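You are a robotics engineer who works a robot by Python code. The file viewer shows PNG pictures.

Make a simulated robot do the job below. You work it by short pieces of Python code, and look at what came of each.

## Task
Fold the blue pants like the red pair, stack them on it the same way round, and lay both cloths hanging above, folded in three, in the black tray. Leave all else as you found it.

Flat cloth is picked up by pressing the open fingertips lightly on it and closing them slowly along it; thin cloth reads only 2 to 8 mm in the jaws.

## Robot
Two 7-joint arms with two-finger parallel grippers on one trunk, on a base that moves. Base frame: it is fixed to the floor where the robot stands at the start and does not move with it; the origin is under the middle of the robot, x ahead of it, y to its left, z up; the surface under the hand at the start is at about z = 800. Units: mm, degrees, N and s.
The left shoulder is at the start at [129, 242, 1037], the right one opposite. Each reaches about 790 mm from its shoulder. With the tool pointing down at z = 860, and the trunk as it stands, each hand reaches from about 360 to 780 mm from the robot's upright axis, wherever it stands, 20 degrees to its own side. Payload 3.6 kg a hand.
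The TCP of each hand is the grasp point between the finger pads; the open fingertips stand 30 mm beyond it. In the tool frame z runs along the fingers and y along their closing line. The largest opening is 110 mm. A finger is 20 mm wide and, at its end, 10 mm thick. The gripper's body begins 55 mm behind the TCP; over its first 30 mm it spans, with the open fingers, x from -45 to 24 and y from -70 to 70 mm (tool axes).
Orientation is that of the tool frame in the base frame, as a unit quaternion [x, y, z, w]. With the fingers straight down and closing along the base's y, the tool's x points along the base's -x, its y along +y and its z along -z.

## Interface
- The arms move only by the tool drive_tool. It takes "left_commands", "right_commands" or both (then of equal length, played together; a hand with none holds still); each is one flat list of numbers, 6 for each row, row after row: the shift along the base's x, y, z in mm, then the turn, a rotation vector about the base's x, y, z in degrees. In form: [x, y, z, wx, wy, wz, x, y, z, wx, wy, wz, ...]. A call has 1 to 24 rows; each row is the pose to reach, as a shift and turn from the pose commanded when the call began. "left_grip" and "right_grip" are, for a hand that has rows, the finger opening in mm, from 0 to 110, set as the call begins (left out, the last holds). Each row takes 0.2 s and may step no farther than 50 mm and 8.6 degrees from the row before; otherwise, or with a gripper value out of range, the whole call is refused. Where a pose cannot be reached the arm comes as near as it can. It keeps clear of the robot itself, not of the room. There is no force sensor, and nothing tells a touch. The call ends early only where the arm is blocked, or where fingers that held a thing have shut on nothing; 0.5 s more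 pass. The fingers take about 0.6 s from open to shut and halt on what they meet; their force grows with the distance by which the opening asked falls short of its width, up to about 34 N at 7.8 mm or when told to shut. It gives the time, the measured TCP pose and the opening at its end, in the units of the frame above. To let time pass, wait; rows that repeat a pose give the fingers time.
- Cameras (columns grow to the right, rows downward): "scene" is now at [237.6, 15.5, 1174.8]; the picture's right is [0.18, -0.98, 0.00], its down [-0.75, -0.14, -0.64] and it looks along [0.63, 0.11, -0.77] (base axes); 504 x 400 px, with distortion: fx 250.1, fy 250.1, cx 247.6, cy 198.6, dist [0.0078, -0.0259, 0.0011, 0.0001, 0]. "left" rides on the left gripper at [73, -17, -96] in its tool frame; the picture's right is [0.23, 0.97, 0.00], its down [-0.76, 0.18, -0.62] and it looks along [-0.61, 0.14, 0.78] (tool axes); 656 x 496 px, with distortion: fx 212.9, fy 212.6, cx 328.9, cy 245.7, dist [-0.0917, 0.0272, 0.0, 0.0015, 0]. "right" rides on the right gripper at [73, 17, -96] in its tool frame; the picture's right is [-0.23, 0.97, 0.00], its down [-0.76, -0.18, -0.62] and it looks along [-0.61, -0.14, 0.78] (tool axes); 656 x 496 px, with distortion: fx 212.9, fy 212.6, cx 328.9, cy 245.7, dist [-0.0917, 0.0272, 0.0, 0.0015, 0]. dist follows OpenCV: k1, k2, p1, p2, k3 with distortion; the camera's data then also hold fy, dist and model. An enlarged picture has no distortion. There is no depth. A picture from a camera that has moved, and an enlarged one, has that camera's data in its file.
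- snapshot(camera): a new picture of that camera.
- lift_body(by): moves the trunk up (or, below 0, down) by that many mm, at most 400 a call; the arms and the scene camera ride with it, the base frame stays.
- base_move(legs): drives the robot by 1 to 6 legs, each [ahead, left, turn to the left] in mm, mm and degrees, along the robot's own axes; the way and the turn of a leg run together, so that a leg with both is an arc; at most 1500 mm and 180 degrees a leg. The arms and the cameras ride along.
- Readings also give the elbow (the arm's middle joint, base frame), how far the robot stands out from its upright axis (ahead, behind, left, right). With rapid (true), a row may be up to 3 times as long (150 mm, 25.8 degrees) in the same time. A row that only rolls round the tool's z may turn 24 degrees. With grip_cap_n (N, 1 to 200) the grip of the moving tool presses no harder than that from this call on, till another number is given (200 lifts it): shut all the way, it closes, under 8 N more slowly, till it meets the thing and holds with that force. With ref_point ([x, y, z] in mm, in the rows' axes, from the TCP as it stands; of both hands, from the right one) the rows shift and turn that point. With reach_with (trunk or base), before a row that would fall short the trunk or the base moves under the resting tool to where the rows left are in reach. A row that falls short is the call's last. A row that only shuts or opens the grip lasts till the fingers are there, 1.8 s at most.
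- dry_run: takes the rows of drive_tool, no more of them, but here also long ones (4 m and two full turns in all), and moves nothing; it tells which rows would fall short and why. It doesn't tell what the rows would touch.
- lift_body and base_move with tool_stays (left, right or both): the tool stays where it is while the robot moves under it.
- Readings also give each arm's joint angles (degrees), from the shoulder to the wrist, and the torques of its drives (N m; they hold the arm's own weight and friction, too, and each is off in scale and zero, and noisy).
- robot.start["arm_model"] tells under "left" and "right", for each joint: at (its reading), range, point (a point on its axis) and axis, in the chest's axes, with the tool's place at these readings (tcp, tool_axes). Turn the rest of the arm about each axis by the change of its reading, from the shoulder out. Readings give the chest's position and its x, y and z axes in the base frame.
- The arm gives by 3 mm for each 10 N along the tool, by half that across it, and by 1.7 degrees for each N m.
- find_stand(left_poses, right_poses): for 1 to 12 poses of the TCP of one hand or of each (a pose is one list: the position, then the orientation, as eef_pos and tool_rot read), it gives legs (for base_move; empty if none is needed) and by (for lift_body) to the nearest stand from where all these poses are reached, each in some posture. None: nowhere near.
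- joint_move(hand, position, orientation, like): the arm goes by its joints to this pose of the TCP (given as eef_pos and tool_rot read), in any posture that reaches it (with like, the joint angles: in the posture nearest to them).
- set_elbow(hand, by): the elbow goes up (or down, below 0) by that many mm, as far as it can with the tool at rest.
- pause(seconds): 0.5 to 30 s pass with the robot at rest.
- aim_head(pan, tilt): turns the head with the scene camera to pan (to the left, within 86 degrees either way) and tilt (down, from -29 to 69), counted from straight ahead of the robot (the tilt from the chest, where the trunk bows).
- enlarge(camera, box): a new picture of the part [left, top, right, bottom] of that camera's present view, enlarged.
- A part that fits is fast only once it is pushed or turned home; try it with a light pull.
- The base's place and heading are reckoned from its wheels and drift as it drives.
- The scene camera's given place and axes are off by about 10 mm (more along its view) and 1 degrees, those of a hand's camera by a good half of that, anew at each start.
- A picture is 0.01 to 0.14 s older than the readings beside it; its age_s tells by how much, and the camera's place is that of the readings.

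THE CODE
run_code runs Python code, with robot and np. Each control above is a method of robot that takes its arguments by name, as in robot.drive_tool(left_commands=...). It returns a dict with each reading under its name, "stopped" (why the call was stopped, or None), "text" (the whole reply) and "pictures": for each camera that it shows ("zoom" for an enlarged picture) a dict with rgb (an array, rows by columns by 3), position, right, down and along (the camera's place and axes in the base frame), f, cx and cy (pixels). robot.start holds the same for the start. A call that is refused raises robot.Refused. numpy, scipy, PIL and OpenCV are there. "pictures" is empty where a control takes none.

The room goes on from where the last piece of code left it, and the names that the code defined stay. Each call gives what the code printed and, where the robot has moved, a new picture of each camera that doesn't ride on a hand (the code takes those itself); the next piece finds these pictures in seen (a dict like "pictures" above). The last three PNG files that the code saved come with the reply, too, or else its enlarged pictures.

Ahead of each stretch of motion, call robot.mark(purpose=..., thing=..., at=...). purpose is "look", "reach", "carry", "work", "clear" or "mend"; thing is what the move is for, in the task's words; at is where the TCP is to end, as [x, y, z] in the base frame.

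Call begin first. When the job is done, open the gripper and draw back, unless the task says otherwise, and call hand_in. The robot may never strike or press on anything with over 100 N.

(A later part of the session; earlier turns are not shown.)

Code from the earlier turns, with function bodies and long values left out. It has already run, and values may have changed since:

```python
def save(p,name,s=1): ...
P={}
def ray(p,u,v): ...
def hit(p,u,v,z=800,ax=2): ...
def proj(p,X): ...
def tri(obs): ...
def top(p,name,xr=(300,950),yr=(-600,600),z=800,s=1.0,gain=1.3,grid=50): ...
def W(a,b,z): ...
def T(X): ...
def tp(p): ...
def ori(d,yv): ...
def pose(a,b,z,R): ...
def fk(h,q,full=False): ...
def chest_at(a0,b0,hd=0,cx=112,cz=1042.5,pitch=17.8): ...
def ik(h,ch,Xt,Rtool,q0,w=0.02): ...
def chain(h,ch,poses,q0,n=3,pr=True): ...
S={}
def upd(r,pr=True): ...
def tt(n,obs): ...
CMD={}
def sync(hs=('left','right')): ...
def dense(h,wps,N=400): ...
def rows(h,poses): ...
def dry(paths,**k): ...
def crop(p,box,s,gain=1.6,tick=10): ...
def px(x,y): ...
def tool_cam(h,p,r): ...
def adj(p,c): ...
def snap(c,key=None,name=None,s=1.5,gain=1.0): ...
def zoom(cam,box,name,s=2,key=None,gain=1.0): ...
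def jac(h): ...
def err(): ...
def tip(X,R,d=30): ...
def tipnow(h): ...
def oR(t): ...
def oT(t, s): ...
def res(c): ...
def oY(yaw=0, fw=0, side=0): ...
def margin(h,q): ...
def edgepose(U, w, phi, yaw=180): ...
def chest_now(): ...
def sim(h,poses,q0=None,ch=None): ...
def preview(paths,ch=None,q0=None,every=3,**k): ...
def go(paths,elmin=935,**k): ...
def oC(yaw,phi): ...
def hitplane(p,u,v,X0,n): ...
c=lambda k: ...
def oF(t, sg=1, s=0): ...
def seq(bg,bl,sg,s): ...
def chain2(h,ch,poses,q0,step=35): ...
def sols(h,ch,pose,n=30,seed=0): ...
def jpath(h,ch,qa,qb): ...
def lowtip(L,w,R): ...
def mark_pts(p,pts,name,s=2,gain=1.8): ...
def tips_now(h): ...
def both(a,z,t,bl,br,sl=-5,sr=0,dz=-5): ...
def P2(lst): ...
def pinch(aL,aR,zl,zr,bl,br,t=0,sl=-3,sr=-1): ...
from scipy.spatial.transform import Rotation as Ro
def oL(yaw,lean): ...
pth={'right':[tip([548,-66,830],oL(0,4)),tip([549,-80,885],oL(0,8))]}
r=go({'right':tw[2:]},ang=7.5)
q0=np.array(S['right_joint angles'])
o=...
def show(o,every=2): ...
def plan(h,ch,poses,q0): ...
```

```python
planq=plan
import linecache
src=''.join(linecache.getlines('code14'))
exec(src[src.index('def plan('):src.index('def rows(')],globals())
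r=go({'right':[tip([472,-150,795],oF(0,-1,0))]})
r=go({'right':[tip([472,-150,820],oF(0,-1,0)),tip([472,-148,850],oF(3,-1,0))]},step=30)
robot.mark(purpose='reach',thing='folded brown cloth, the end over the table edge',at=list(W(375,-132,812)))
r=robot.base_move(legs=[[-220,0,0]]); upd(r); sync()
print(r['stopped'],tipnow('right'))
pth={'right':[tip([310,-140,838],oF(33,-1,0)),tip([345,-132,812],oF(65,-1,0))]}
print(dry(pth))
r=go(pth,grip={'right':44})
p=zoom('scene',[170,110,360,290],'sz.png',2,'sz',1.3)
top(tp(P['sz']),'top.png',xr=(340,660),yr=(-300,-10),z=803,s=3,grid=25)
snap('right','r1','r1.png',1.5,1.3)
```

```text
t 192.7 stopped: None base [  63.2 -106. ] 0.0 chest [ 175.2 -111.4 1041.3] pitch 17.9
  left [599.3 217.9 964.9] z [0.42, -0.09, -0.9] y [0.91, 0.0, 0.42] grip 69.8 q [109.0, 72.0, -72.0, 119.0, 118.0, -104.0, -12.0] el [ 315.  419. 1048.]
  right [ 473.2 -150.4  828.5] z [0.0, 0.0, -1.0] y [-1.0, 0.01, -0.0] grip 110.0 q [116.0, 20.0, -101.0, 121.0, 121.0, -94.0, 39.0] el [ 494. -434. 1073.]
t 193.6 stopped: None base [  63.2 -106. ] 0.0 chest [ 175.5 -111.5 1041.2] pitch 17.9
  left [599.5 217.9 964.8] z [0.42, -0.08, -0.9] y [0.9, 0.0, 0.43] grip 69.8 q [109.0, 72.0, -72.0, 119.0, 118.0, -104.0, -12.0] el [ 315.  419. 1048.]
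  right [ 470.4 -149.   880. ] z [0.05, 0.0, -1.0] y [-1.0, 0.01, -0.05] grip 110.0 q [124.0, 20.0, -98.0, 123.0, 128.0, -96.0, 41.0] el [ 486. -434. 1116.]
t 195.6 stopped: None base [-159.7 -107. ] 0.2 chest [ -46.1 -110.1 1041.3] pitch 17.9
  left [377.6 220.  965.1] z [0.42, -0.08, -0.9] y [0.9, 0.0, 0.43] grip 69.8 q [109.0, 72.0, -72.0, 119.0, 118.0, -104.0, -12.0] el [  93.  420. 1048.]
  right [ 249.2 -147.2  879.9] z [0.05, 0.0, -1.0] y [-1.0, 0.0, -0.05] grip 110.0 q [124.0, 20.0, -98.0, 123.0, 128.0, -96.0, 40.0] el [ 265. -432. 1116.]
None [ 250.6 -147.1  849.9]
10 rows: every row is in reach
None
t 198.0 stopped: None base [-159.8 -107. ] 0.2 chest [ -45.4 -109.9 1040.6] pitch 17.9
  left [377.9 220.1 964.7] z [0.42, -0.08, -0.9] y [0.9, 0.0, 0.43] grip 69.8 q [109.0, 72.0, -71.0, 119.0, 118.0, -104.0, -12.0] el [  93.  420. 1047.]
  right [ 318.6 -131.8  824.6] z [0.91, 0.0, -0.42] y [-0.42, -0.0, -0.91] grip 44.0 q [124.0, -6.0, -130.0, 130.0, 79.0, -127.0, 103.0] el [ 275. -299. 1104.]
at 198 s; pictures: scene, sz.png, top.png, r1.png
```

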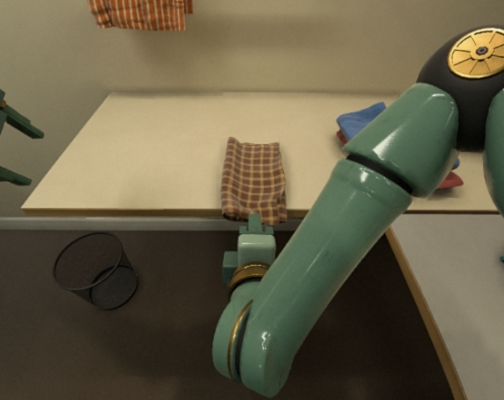

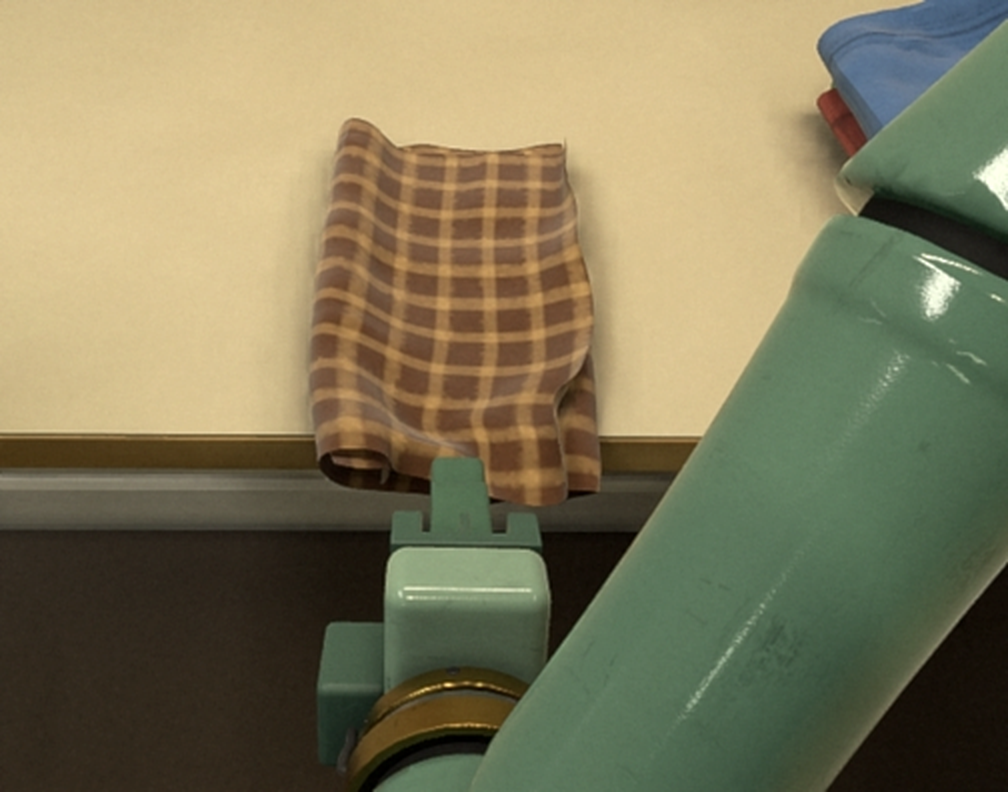

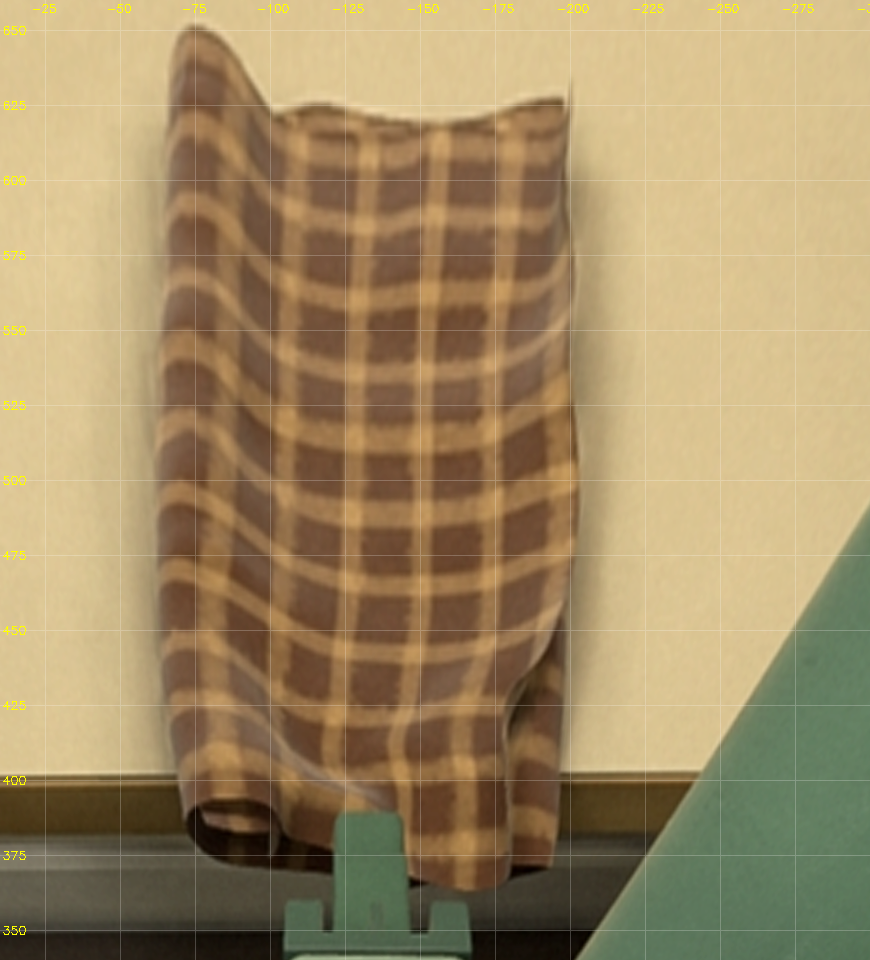

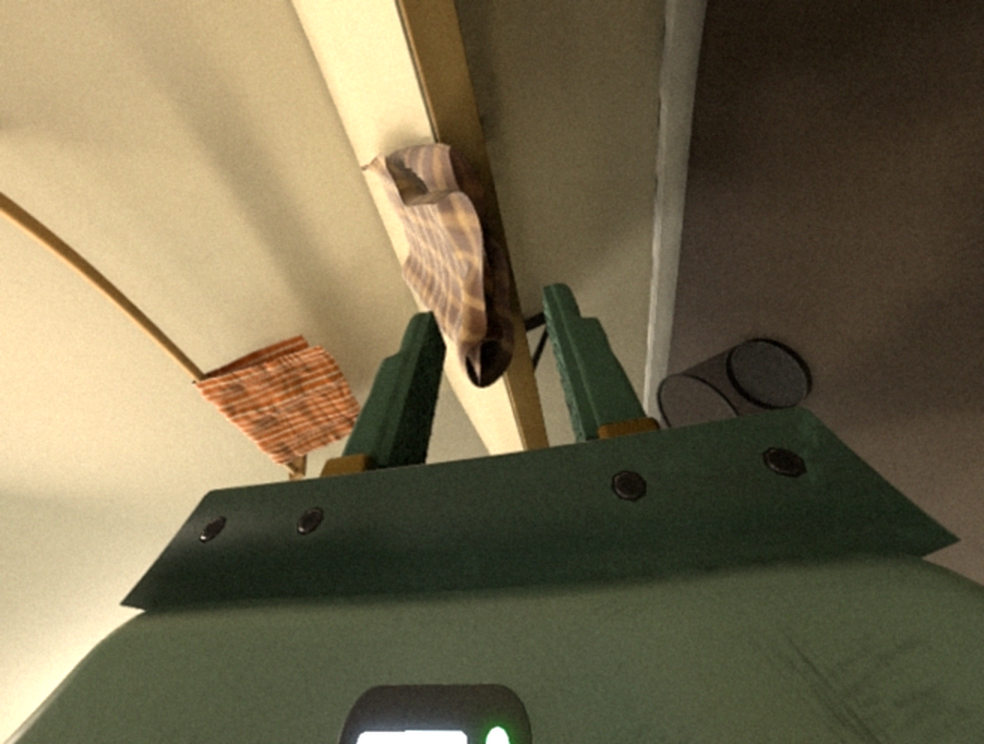

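```python
zoom('right',[230,80,400,280],'rz.png',2,'rz',1.6)
zoom('scene',[212,185,296,250],'sz.png',2,'sz',1.8)
```

```text
at 198 s; pictures: rz.png, sz.png
```

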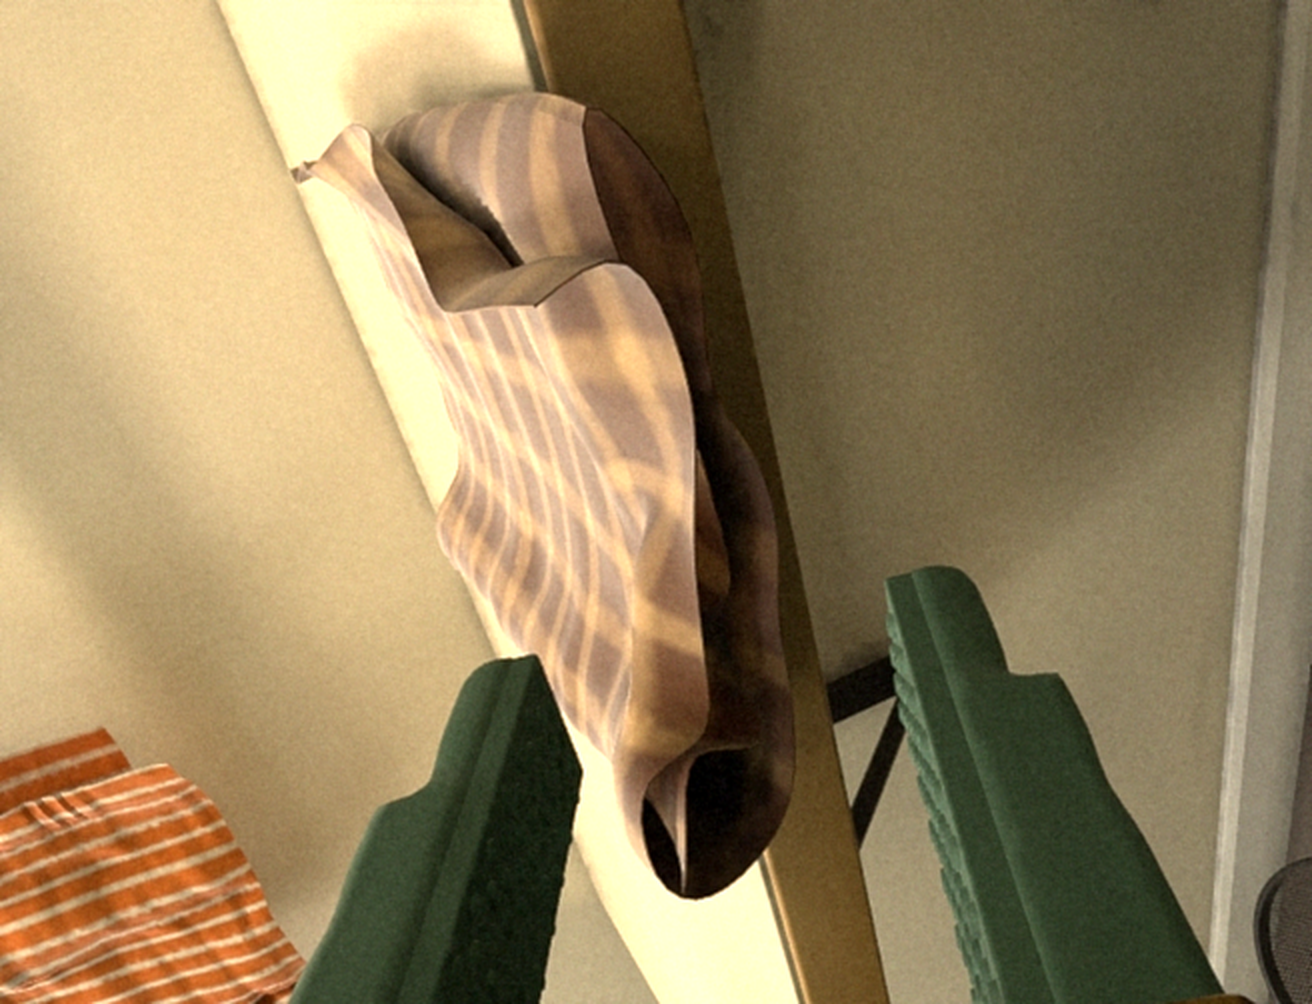

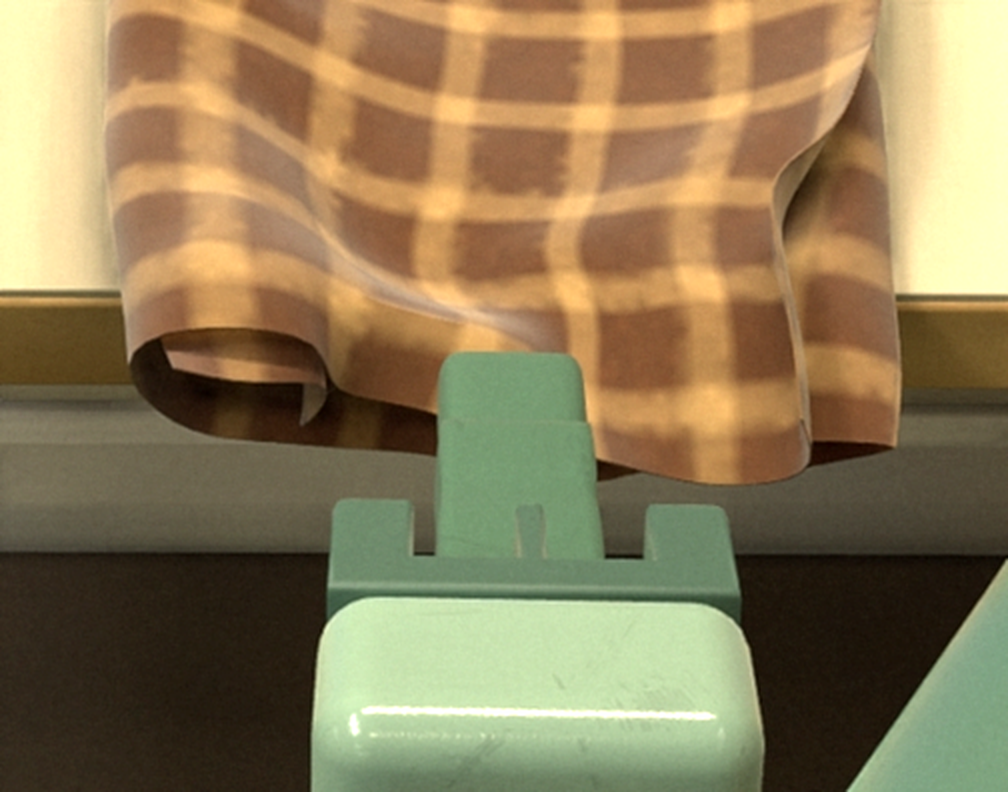

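```python
def rayT(p,u,v):
    X0=T(hit(p,u,v,0.0)); C=T(p['position']); d=X0-C
    d=d/np.linalg.norm(d)
    al=T(np.array(p['along']))
    if d@al<0: d=-d
    return C,d
def az(lst):
    A=[];B=[]
    for p,u,v in lst:
        C,d=rayT(p,u,v); n=np.array([d[2],-d[0]]); n/=np.linalg.norm(n)
        A.append(n);B.append(n@C[[0,2]])
    return np.round(np.linalg.lstsq(np.array(A),np.array(B),rcond=None)[0],1)
print('top edge',az([(P['sz'],50/2,294/2),(P['rz'],520/2,5/2)]),az([(P['sz'],950/2,299/2),(P['rz'],768/2,870/2)]))
print('low edge',az([(P['sz'],50/2,385/2),(P['rz'],683/2,2/2)]),az([(P['sz'],950/2,388/2),(P['rz'],885/2,998/2)]))
tt('near fold corner',[(P['sz'],895/2,446/2),(P['rz'],588/2,107/2)])
tt('top hem corner',[(P['sz'],803/2,418/2),(P['rz'],535/2,305/2)])
print('bottom edge mid',az([(P['sz'],420/2,452/2),(P['rz'],778/2,560/2)]))
print('top layer edge mid',az([(P['sz'],420/2,410/2),(P['rz'],698/2,600/2)]))
```

```text
top edge [405.8 796.8] [409.9 792.7]
low edge [404.7 773.7] [409.4 769.2]
near fold corner [ 371.  -193.4  802.6] [0.4 0.4]
top hem corner [ 365.3 -177.   816.9] [0.4 0.4]
bottom edge mid [381.6 786.2]
top layer edge mid [377.4 802.7]
at 198 s; pictures: none, as the robot has not moved
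```

```python
Rg=oF(72,-1,0)
r=go({'right':[tip([365,-136,803],oF(70,-1,0)),tip([402,-136,797],Rg)]},grip={'right':50},step=20)
zoom('right',[230,110,420,290],'rz0.png',2,'rz0',1.6)
r=go({'right':[tip([402.5,-136,800],Rg)]},grip={'right':0},extra={'grip_cap_n':30},hold=3)
err()
zoom('right',[230,110,420,290],'rz.png',2,'rz',1.6)
zoom('scene',[200,120,310,250],'sz.png',2,'sz',1.4)
```

```text
t 199.2 stopped: None base [-159.8 -107. ] 0.2 chest [ -45.8 -110.5 1041.6] pitch 17.9
  left [377.7 220.2 964.8] z [0.42, -0.08, -0.9] y [0.9, 0.0, 0.43] grip 69.8 q [109.0, 72.0, -72.0, 119.0, 118.0, -104.0, -12.0] el [  93.  420. 1048.]
  right [ 374.1 -135.7  806.3] z [0.95, -0.0, -0.31] y [-0.31, -0.0, -0.95] grip 50.0 q [116.0, 0.0, -132.0, 120.0, 64.0, -126.0, 93.0] el [ 285. -332. 1058.]
t 200.4 stopped: None base [-159.8 -107. ] 0.2 chest [ -45.5 -110.4 1041.2] pitch 17.9
  left [377.9 220.1 964.7] z [0.42, -0.08, -0.9] y [0.9, 0.0, 0.43] grip 69.8 q [109.0, 72.0, -72.0, 119.0, 118.0, -104.0, -12.0] el [  93.  420. 1047.]
  right [ 374.4 -135.6  809.9] z [0.95, -0.0, -0.31] y [-0.31, 0.0, -0.95] grip 2.8 q [115.0, 2.0, -131.0, 120.0, 63.0, -127.0, 92.0] el [ 286. -339. 1053.]
left meas-cmd [ 0.3  0.  -0.4] tq [9.24, -0.8, 6.43, -1.67, -0.25, 0.15, -0.01] Jz [0.4, -0.0, 0.36, -0.04, -0.05, 0.03, -0.0]
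right meas-cmd [0.4 0.4 0.6] tq [10.23, -0.61, 5.17, 0.61, 0.12, 0.09, -0.06] Jz [0.4, 0.03, 0.23, -0.07, -0.12, -0.16, 0.0]
at 200 s; pictures: scene, rz0.png, rz.png, sz.png
```

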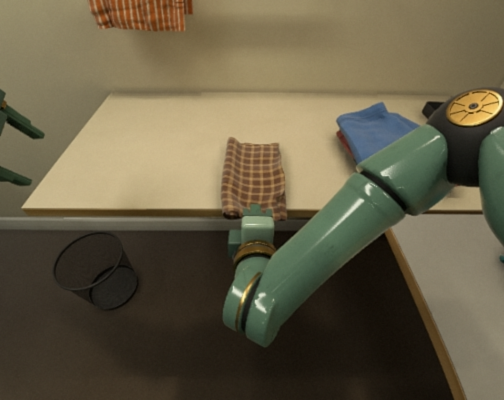

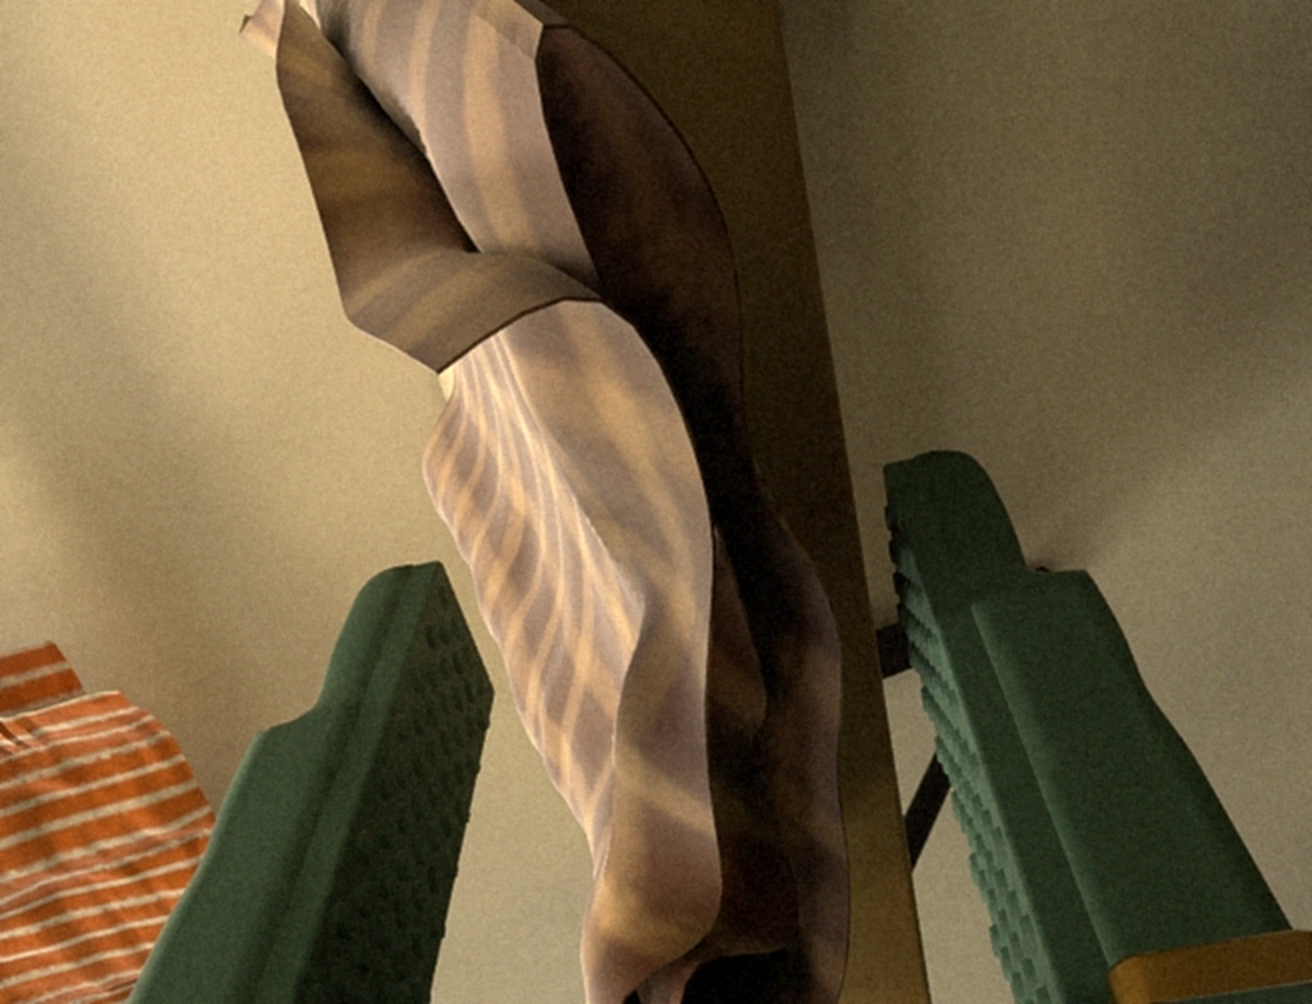

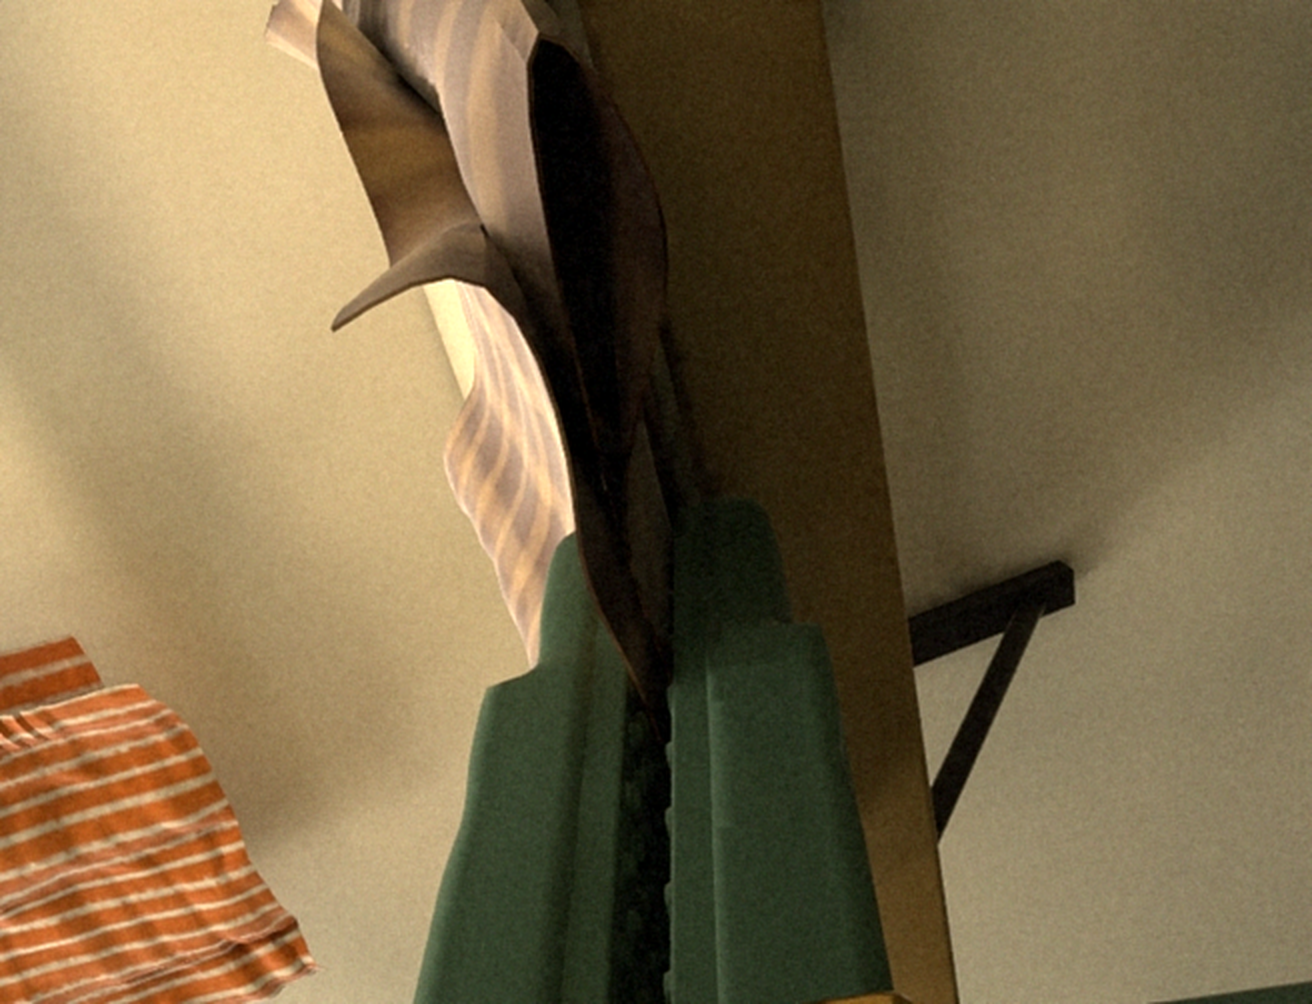

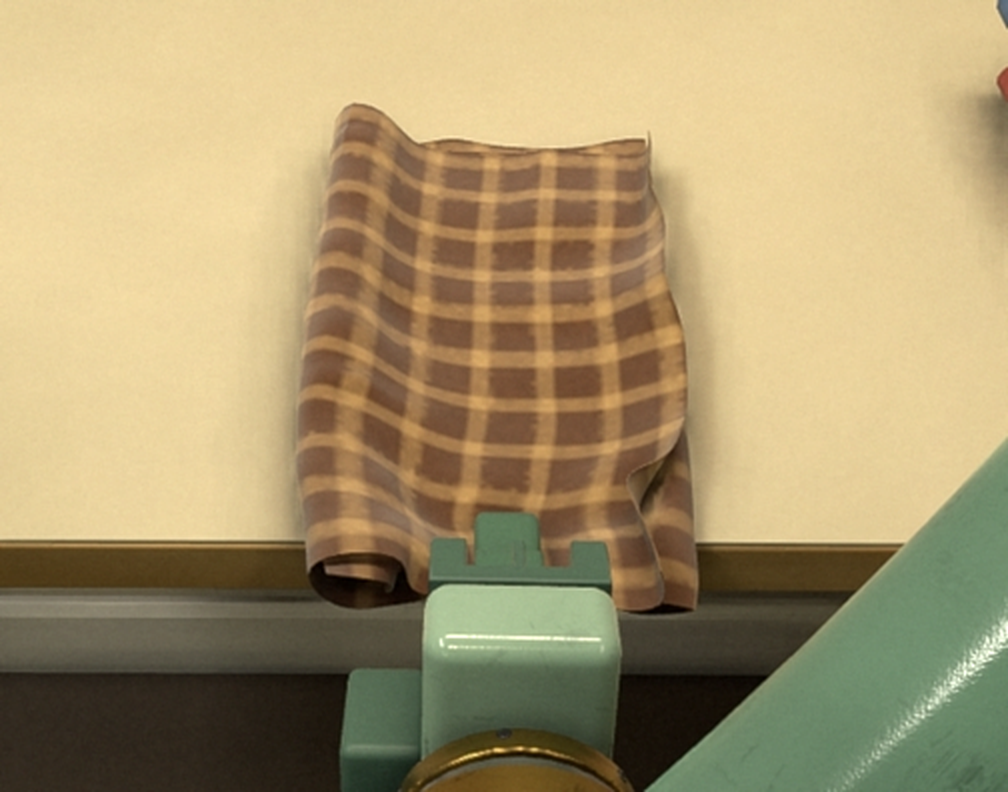

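```python
robot.mark(purpose='carry',thing='folded brown cloth to the black tray',at=list(W(704,-730,875)))
lift=[tip([408,-136,850],oF(66,-1,0)),tip([425,-150,940],oF(52,-1,0)),tip([420,-195,1045],oF(45,-1,0)),tip([395,-255,1112],oF(48,-1,0))]
print(dry({'right':lift}))
q=planq('right',chest_now(),[CMD['right']]+lift,S['right_joint angles'])
for st in [(150,-107),(150,-150)]:
    print(st)
    ch=chest_at(*st); db=st[1]+107
    sw=[tip([705,-255+db,1112],oF(48,-1,0)),tip([700,-420,1118],oL(60,48)),tip([702,-640,1118],oL(25,48)),tip([704,-850,1085],oL(0,55)),tip([704,-925,1035],oL(0,58)),tip([704,-880,1000],oL(0,50)),tip([704,-790,950],oL(0,42)),tip([704,-730,880],oL(0,42)),tip([704,-715,845],oL(0,42))]
    planq('right',ch,sw,q)
```

```text
11 rows: every row is in reach
None
   [ 381. -136.  862.] [ 123.    7. -123.  124.   68. -117.   80.] err 0.0 el [ 279. -364. 1102.]
   [ 401. -150.  958.] [ 134.   19. -107.  121.   86. -100.   49.] err 0.0 el [ 251. -427. 1160.]
   [ 399. -195. 1066.] [ 144.   29.  -97.  116.  109. -100.   28.] err 0.0 el [ 207. -479. 1201.]
   [ 373. -255. 1132.] [ 152.   40.  -94.  119.  117. -104.   22.] err 0.0 el [ 159. -532. 1212.]
(150, -107)
   [ 681. -409. 1138.] [ 162.   53. -108.  118.  123. -121.   37.] err 0.0 el [ 411. -580. 1204.]
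   [ 693. -620. 1138.] [ 163.   62. -121.   96.  116. -135.   42.] err 0.0 el [ 388. -612. 1168.]
   [ 704. -825. 1102.] [ 147.   59. -123.   55.   86. -111.   21.] err 0.0 el [ 431. -603. 1141.]
   [ 704. -900. 1051.] [ 137.   57. -125.   38.   79.  -88.    7.] err 0.0 el [ 453. -599. 1113.]
   [ 704. -857. 1019.] [ 139.   62. -124.   51.   86.  -98.   17.] err 0.0 el [ 434. -612. 1111.]
   [ 704. -770.  972.] [ 141.   66. -126.   71.   98. -111.   37.] err 0.0 el [ 415. -623. 1106.]
   [ 704. -710.  902.] [ 137.   65. -129.   84.   98. -110.   53.] err 0.0 el [ 421. -623. 1093.]
   [ 704. -695.  867.] [ 133.   64. -130.   86.   96. -107.   57.] err 0.0 el [ 430. -620. 1085.]
(150, -150)
   [ 681. -409. 1138.] [ 164.   45. -110.  117.  126. -119.   42.] err 0.0 el [ 424. -592. 1230.]
   [ 693. -620. 1138.] [ 167.   56. -125.  100.  123. -135.   49.] err 0.0 el [ 394. -639. 1192.]
   [ 704. -825. 1102.] [ 152.   59. -127.   66.   93. -120.   33.] err 0.0 el [ 422. -648. 1149.]
   [ 704. -900. 1051.] [ 144.   61. -129.   55.   81.  -99.   21.] err 0.0 el [ 428. -654. 1122.]
   [ 704. -857. 1019.] [ 145.   63. -129.   64.   90. -107.   29.] err 0.0 el [ 420. -660. 1119.]
   [ 704. -770.  972.] [ 146.   64. -131.   80.  104. -116.   47.] err 0.0 el [ 415. -663. 1118.]
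   [ 704. -710.  902.] [ 140.   62. -134.   90.  103. -113.   62.] err 0.0 el [ 432. -657. 1108.]
   [ 704. -695.  867.] [ 136.   60. -135.   92.  101. -110.   66.] err 0.0 el [ 442. -652. 1100.]
at 200 s; pictures: scene
```

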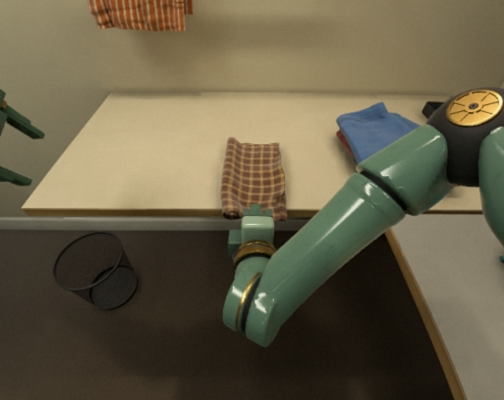

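```python
r=go({'right':lift},step=30)
snap('right','r1','r1.png',1.5,1.3)
snap('left','l1','l1.png',1.5,1.3)
```

```text
t 203.7 stopped: None base [-159.8 -107. ] 0.2 chest [ -45.4 -110.1 1040.7] pitch 17.9
  left [378.2 219.9 964.6] z [0.42, -0.08, -0.9] y [0.91, 0.0, 0.42] grip 69.8 q [109.0, 72.0, -72.0, 119.0, 118.0, -104.0, -12.0] el [  93.  420. 1047.]
  right [ 372.9 -254.9 1131.6] z [0.75, 0.0, -0.67] y [-0.67, -0.0, -0.75] grip 2.5 q [154.0, 40.0, -95.0, 119.0, 117.0, -102.0, 21.0] el [ 155. -532. 1217.]
at 205 s; pictures: scene, r1.png, l1.png
```

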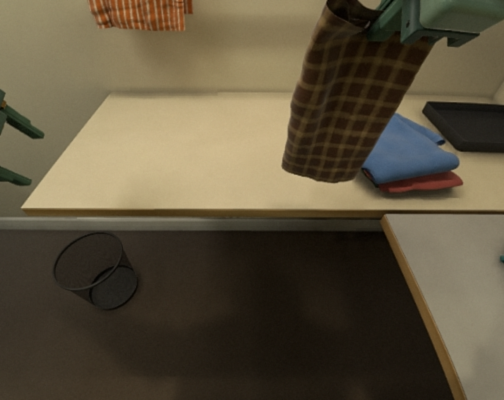

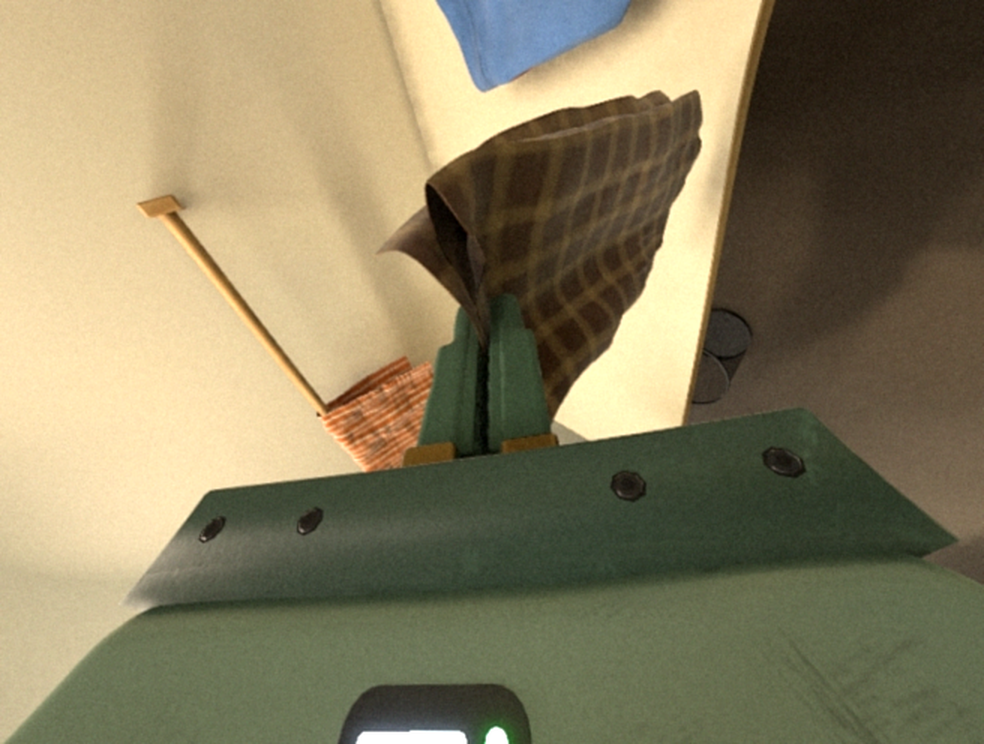

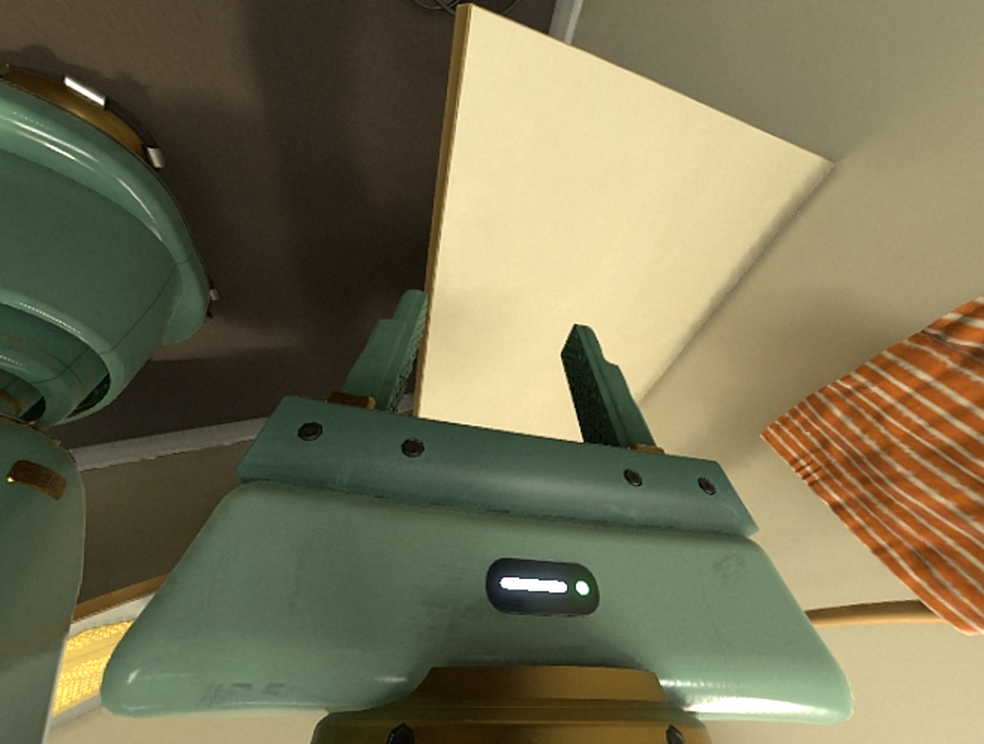

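```python
p=snap('scene','s_now')
tt('lower right corner',[(P['s_now'],353,177),(P['r1'],697/1.5,93/1.5)])
print(tipnow('right'))
r=robot.base_move(legs=[[308,-5,0]]); upd(r); sync()
r=robot.aim_head(pan=-45,tilt=42); upd(r,False)
print(r['stopped'],tipnow('right'))
p=snap('scene','s_tray','s_tray.png',2,1.5)
```

```text
lower right corner [ 413.3 -307.6  879.9] [0.4 0.4]
[ 395. -255. 1112.]
t 209.7 stopped: None base [ 153.1 -117.4] 0.2 chest [ 264.9 -116.4 1040.8] pitch 18.0
  left [688.7 213.3 964.5] z [0.42, -0.08, -0.9] y [0.91, 0.0, 0.42] grip 69.8 q [109.0, 72.0, -72.0, 119.0, 118.0, -104.0, -12.0] el [ 403.  414. 1047.]
  right [ 683.  -261.3 1131.4] z [0.75, 0.0, -0.67] y [-0.67, 0.0, -0.75] grip 2.5 q [154.0, 40.0, -95.0, 119.0, 117.0, -102.0, 21.0] el [ 464. -538. 1217.]
None [ 705.4 -261.2 1111.4]
at 211 s; pictures: scene, s_tray.png
```

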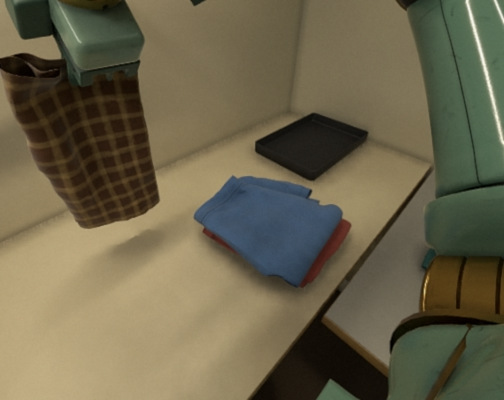

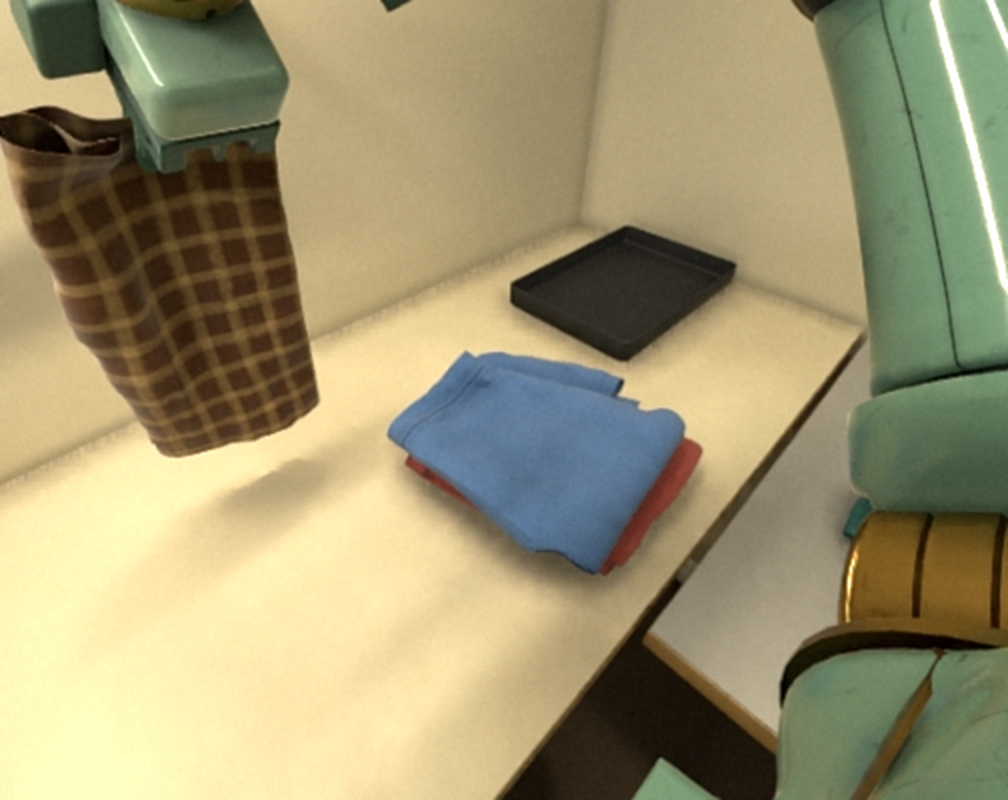

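```python
p=zoom('scene',[245,100,380,190],'tz.png',2,'tz',2.2)
top(tp(P['tz']),'top.png',xr=(540,900),yr=(-1020,-600),z=828,s=2.2,gain=2.2,grid=25)
p=zoom('scene',[180,160,370,300],'stz.png',2,'stz',1.5)
```

```text
at 211 s; pictures: tz.png, top.png, stz.png
```

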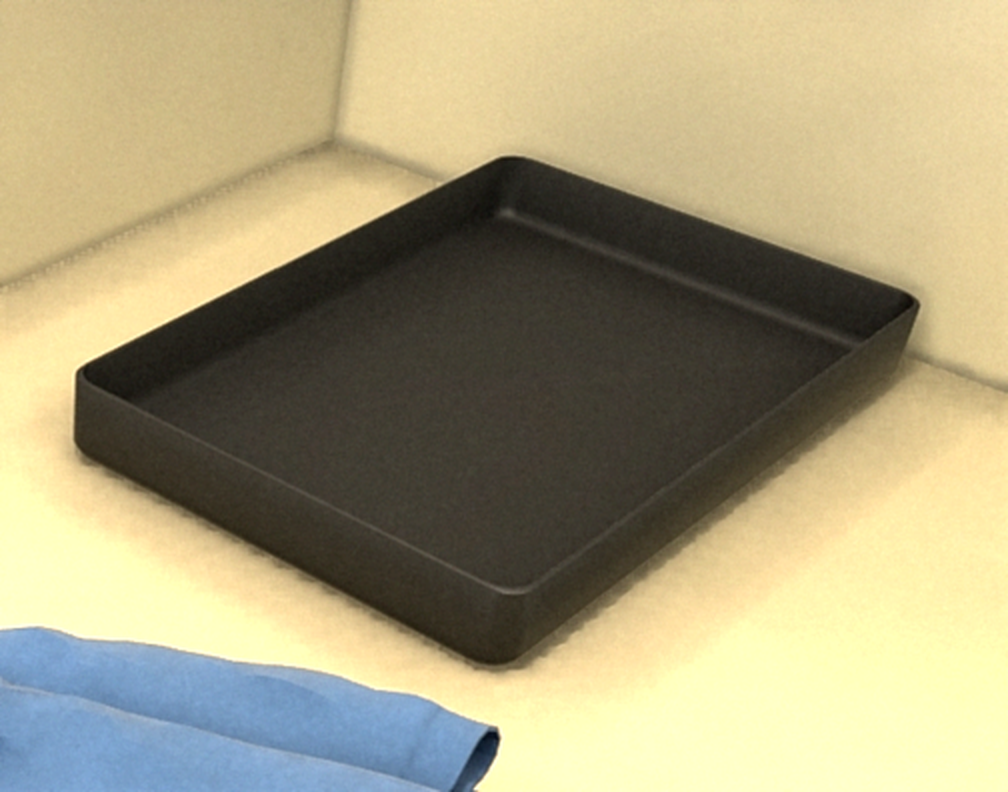

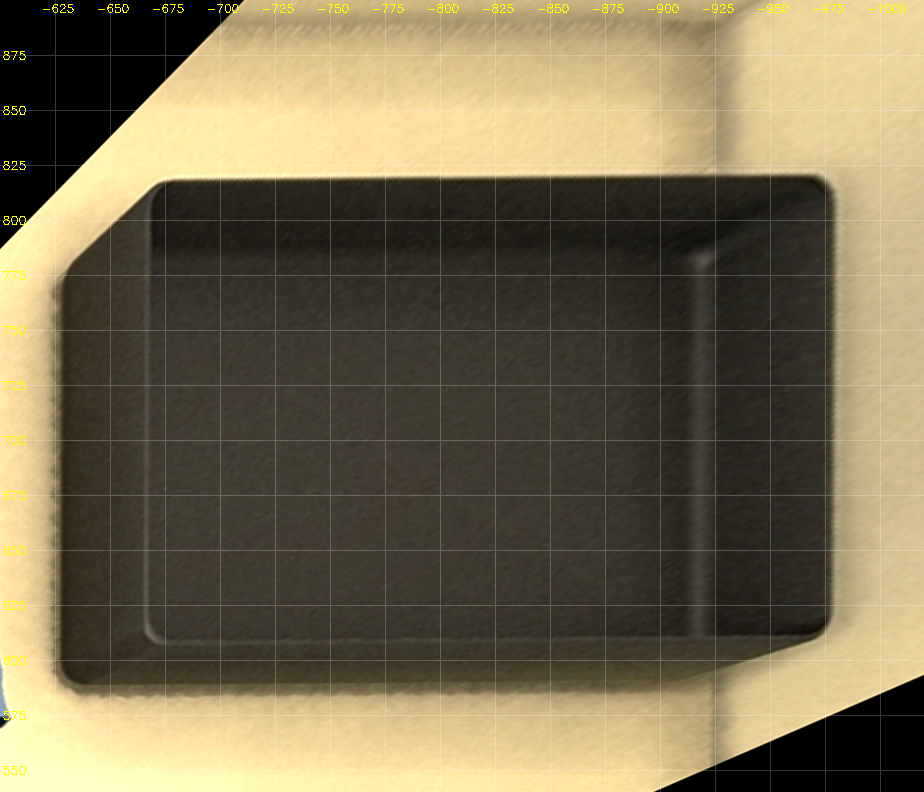

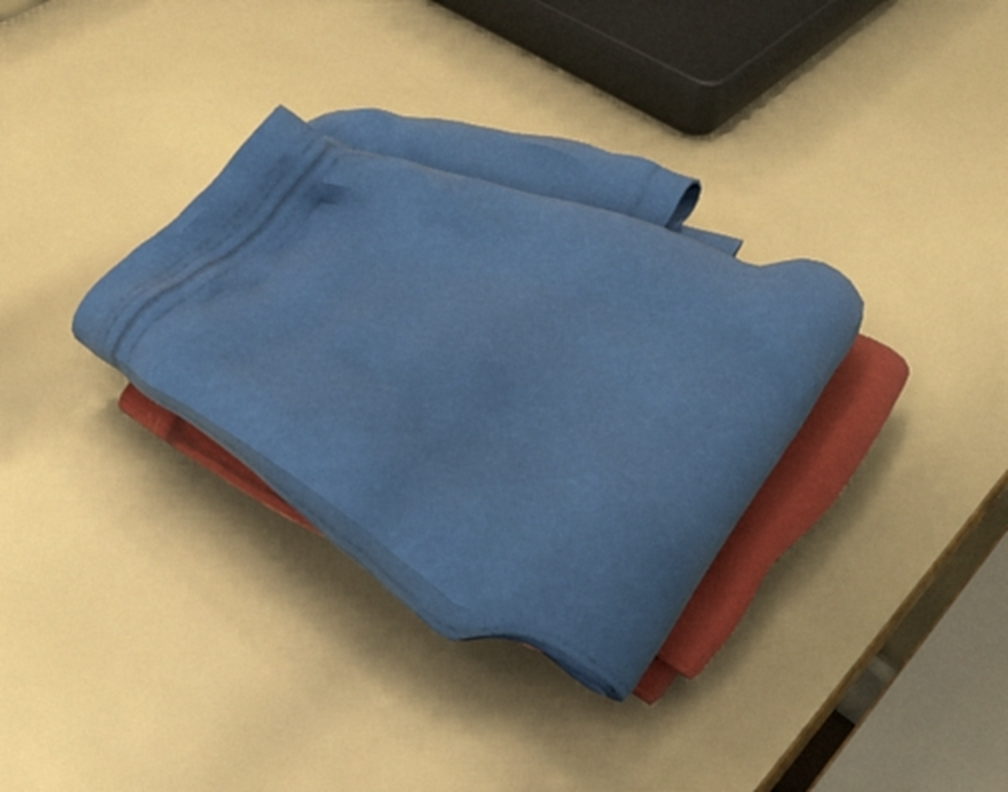

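```python
sw=[tip([710,-335,1130],oL(78,50)),tip([712,-460,1136],oL(55,50)),tip([705,-650,1130],oL(24,50)),tip([696,-830,1090],oL(0,54))]
dry({'right':sw})
r=go({'right':sw},step=32,ang=6)
snap('right','r1','r1.png',1.5,1.6)
p=snap('scene','s_tray','s_tray.png',2,1.5)
```

```text
16 rows: every row is in reach
t 215.8 stopped: None base [ 152.9 -117.3] 0.2 chest [ 263.8 -116.4 1041.6] pitch 17.9
  left [687.8 213.6 964.7] z [0.42, -0.08, -0.9] y [0.9, 0.0, 0.43] grip 69.8 q [109.0, 72.0, -72.0, 119.0, 118.0, -104.0, -12.0] el [ 403.  414. 1048.]
  right [ 694.9 -805.9 1108.2] z [-0.0, -0.81, -0.59] y [-0.0, 0.59, -0.81] grip 2.5 q [141.0, 63.0, -105.0, 64.0, 86.0, -127.0, 29.0] el [ 425. -625. 1120.]
at 217 s; pictures: scene, r1.png, s_tray.png
```

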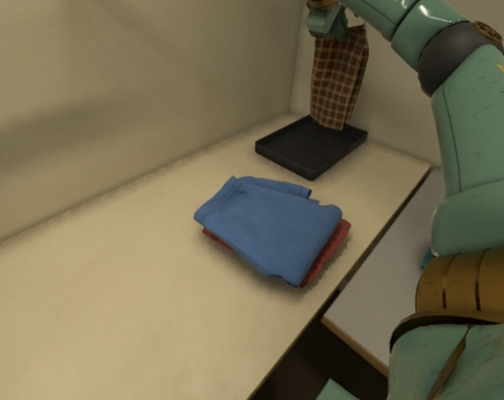

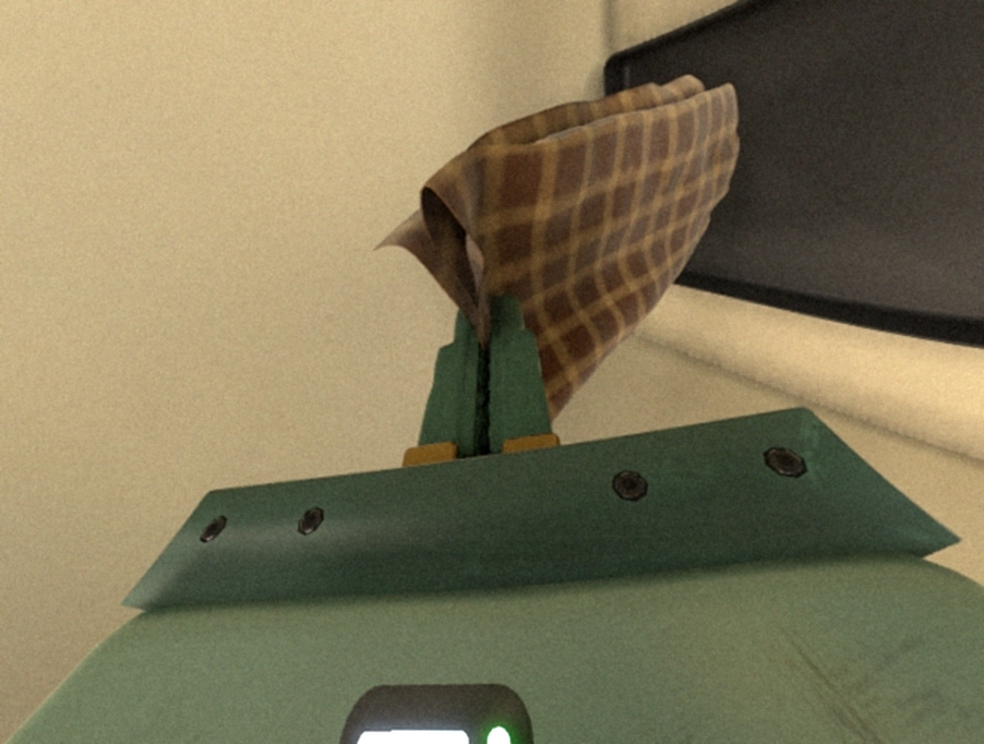

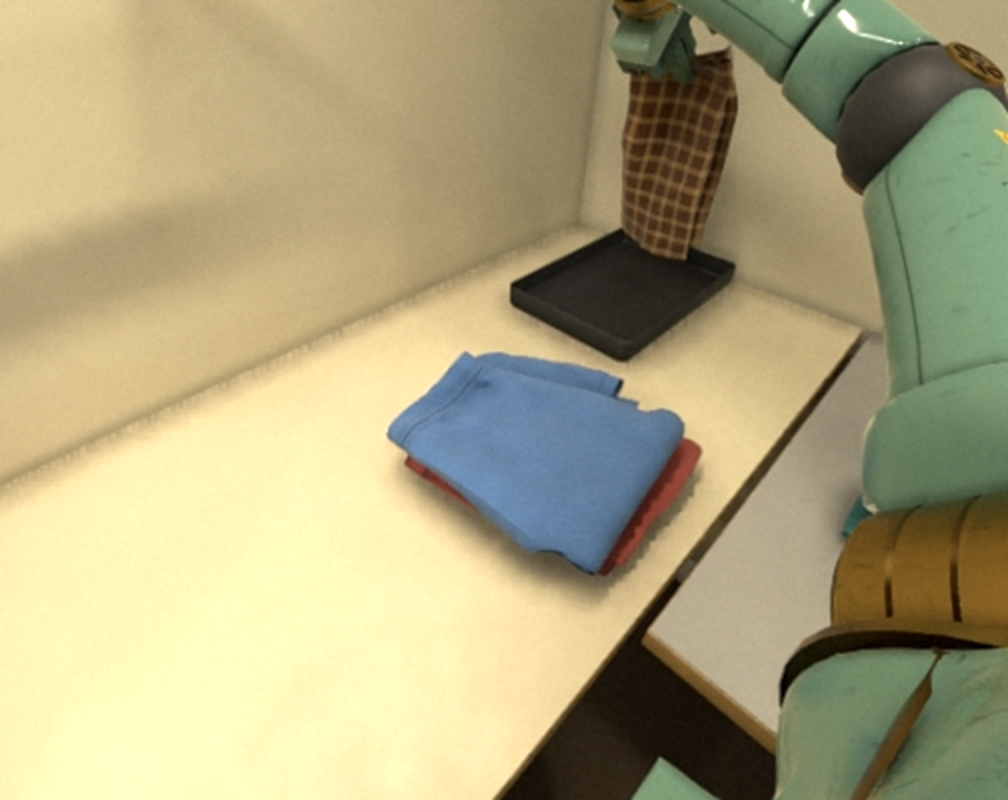

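```python
zoom('right',[380,0,560,220],'rz.png',2,'rz',2.0)
zoom('scene',[290,80,380,150],'sz.png',2,'sz',2.0)
top(tp(P['r1']),'top.png',xr=(540,900),yr=(-1020,-600),z=828,s=2.2,gain=2.2,grid=25)
```

```text
at 217 s; pictures: rz.png, sz.png, top.png
```

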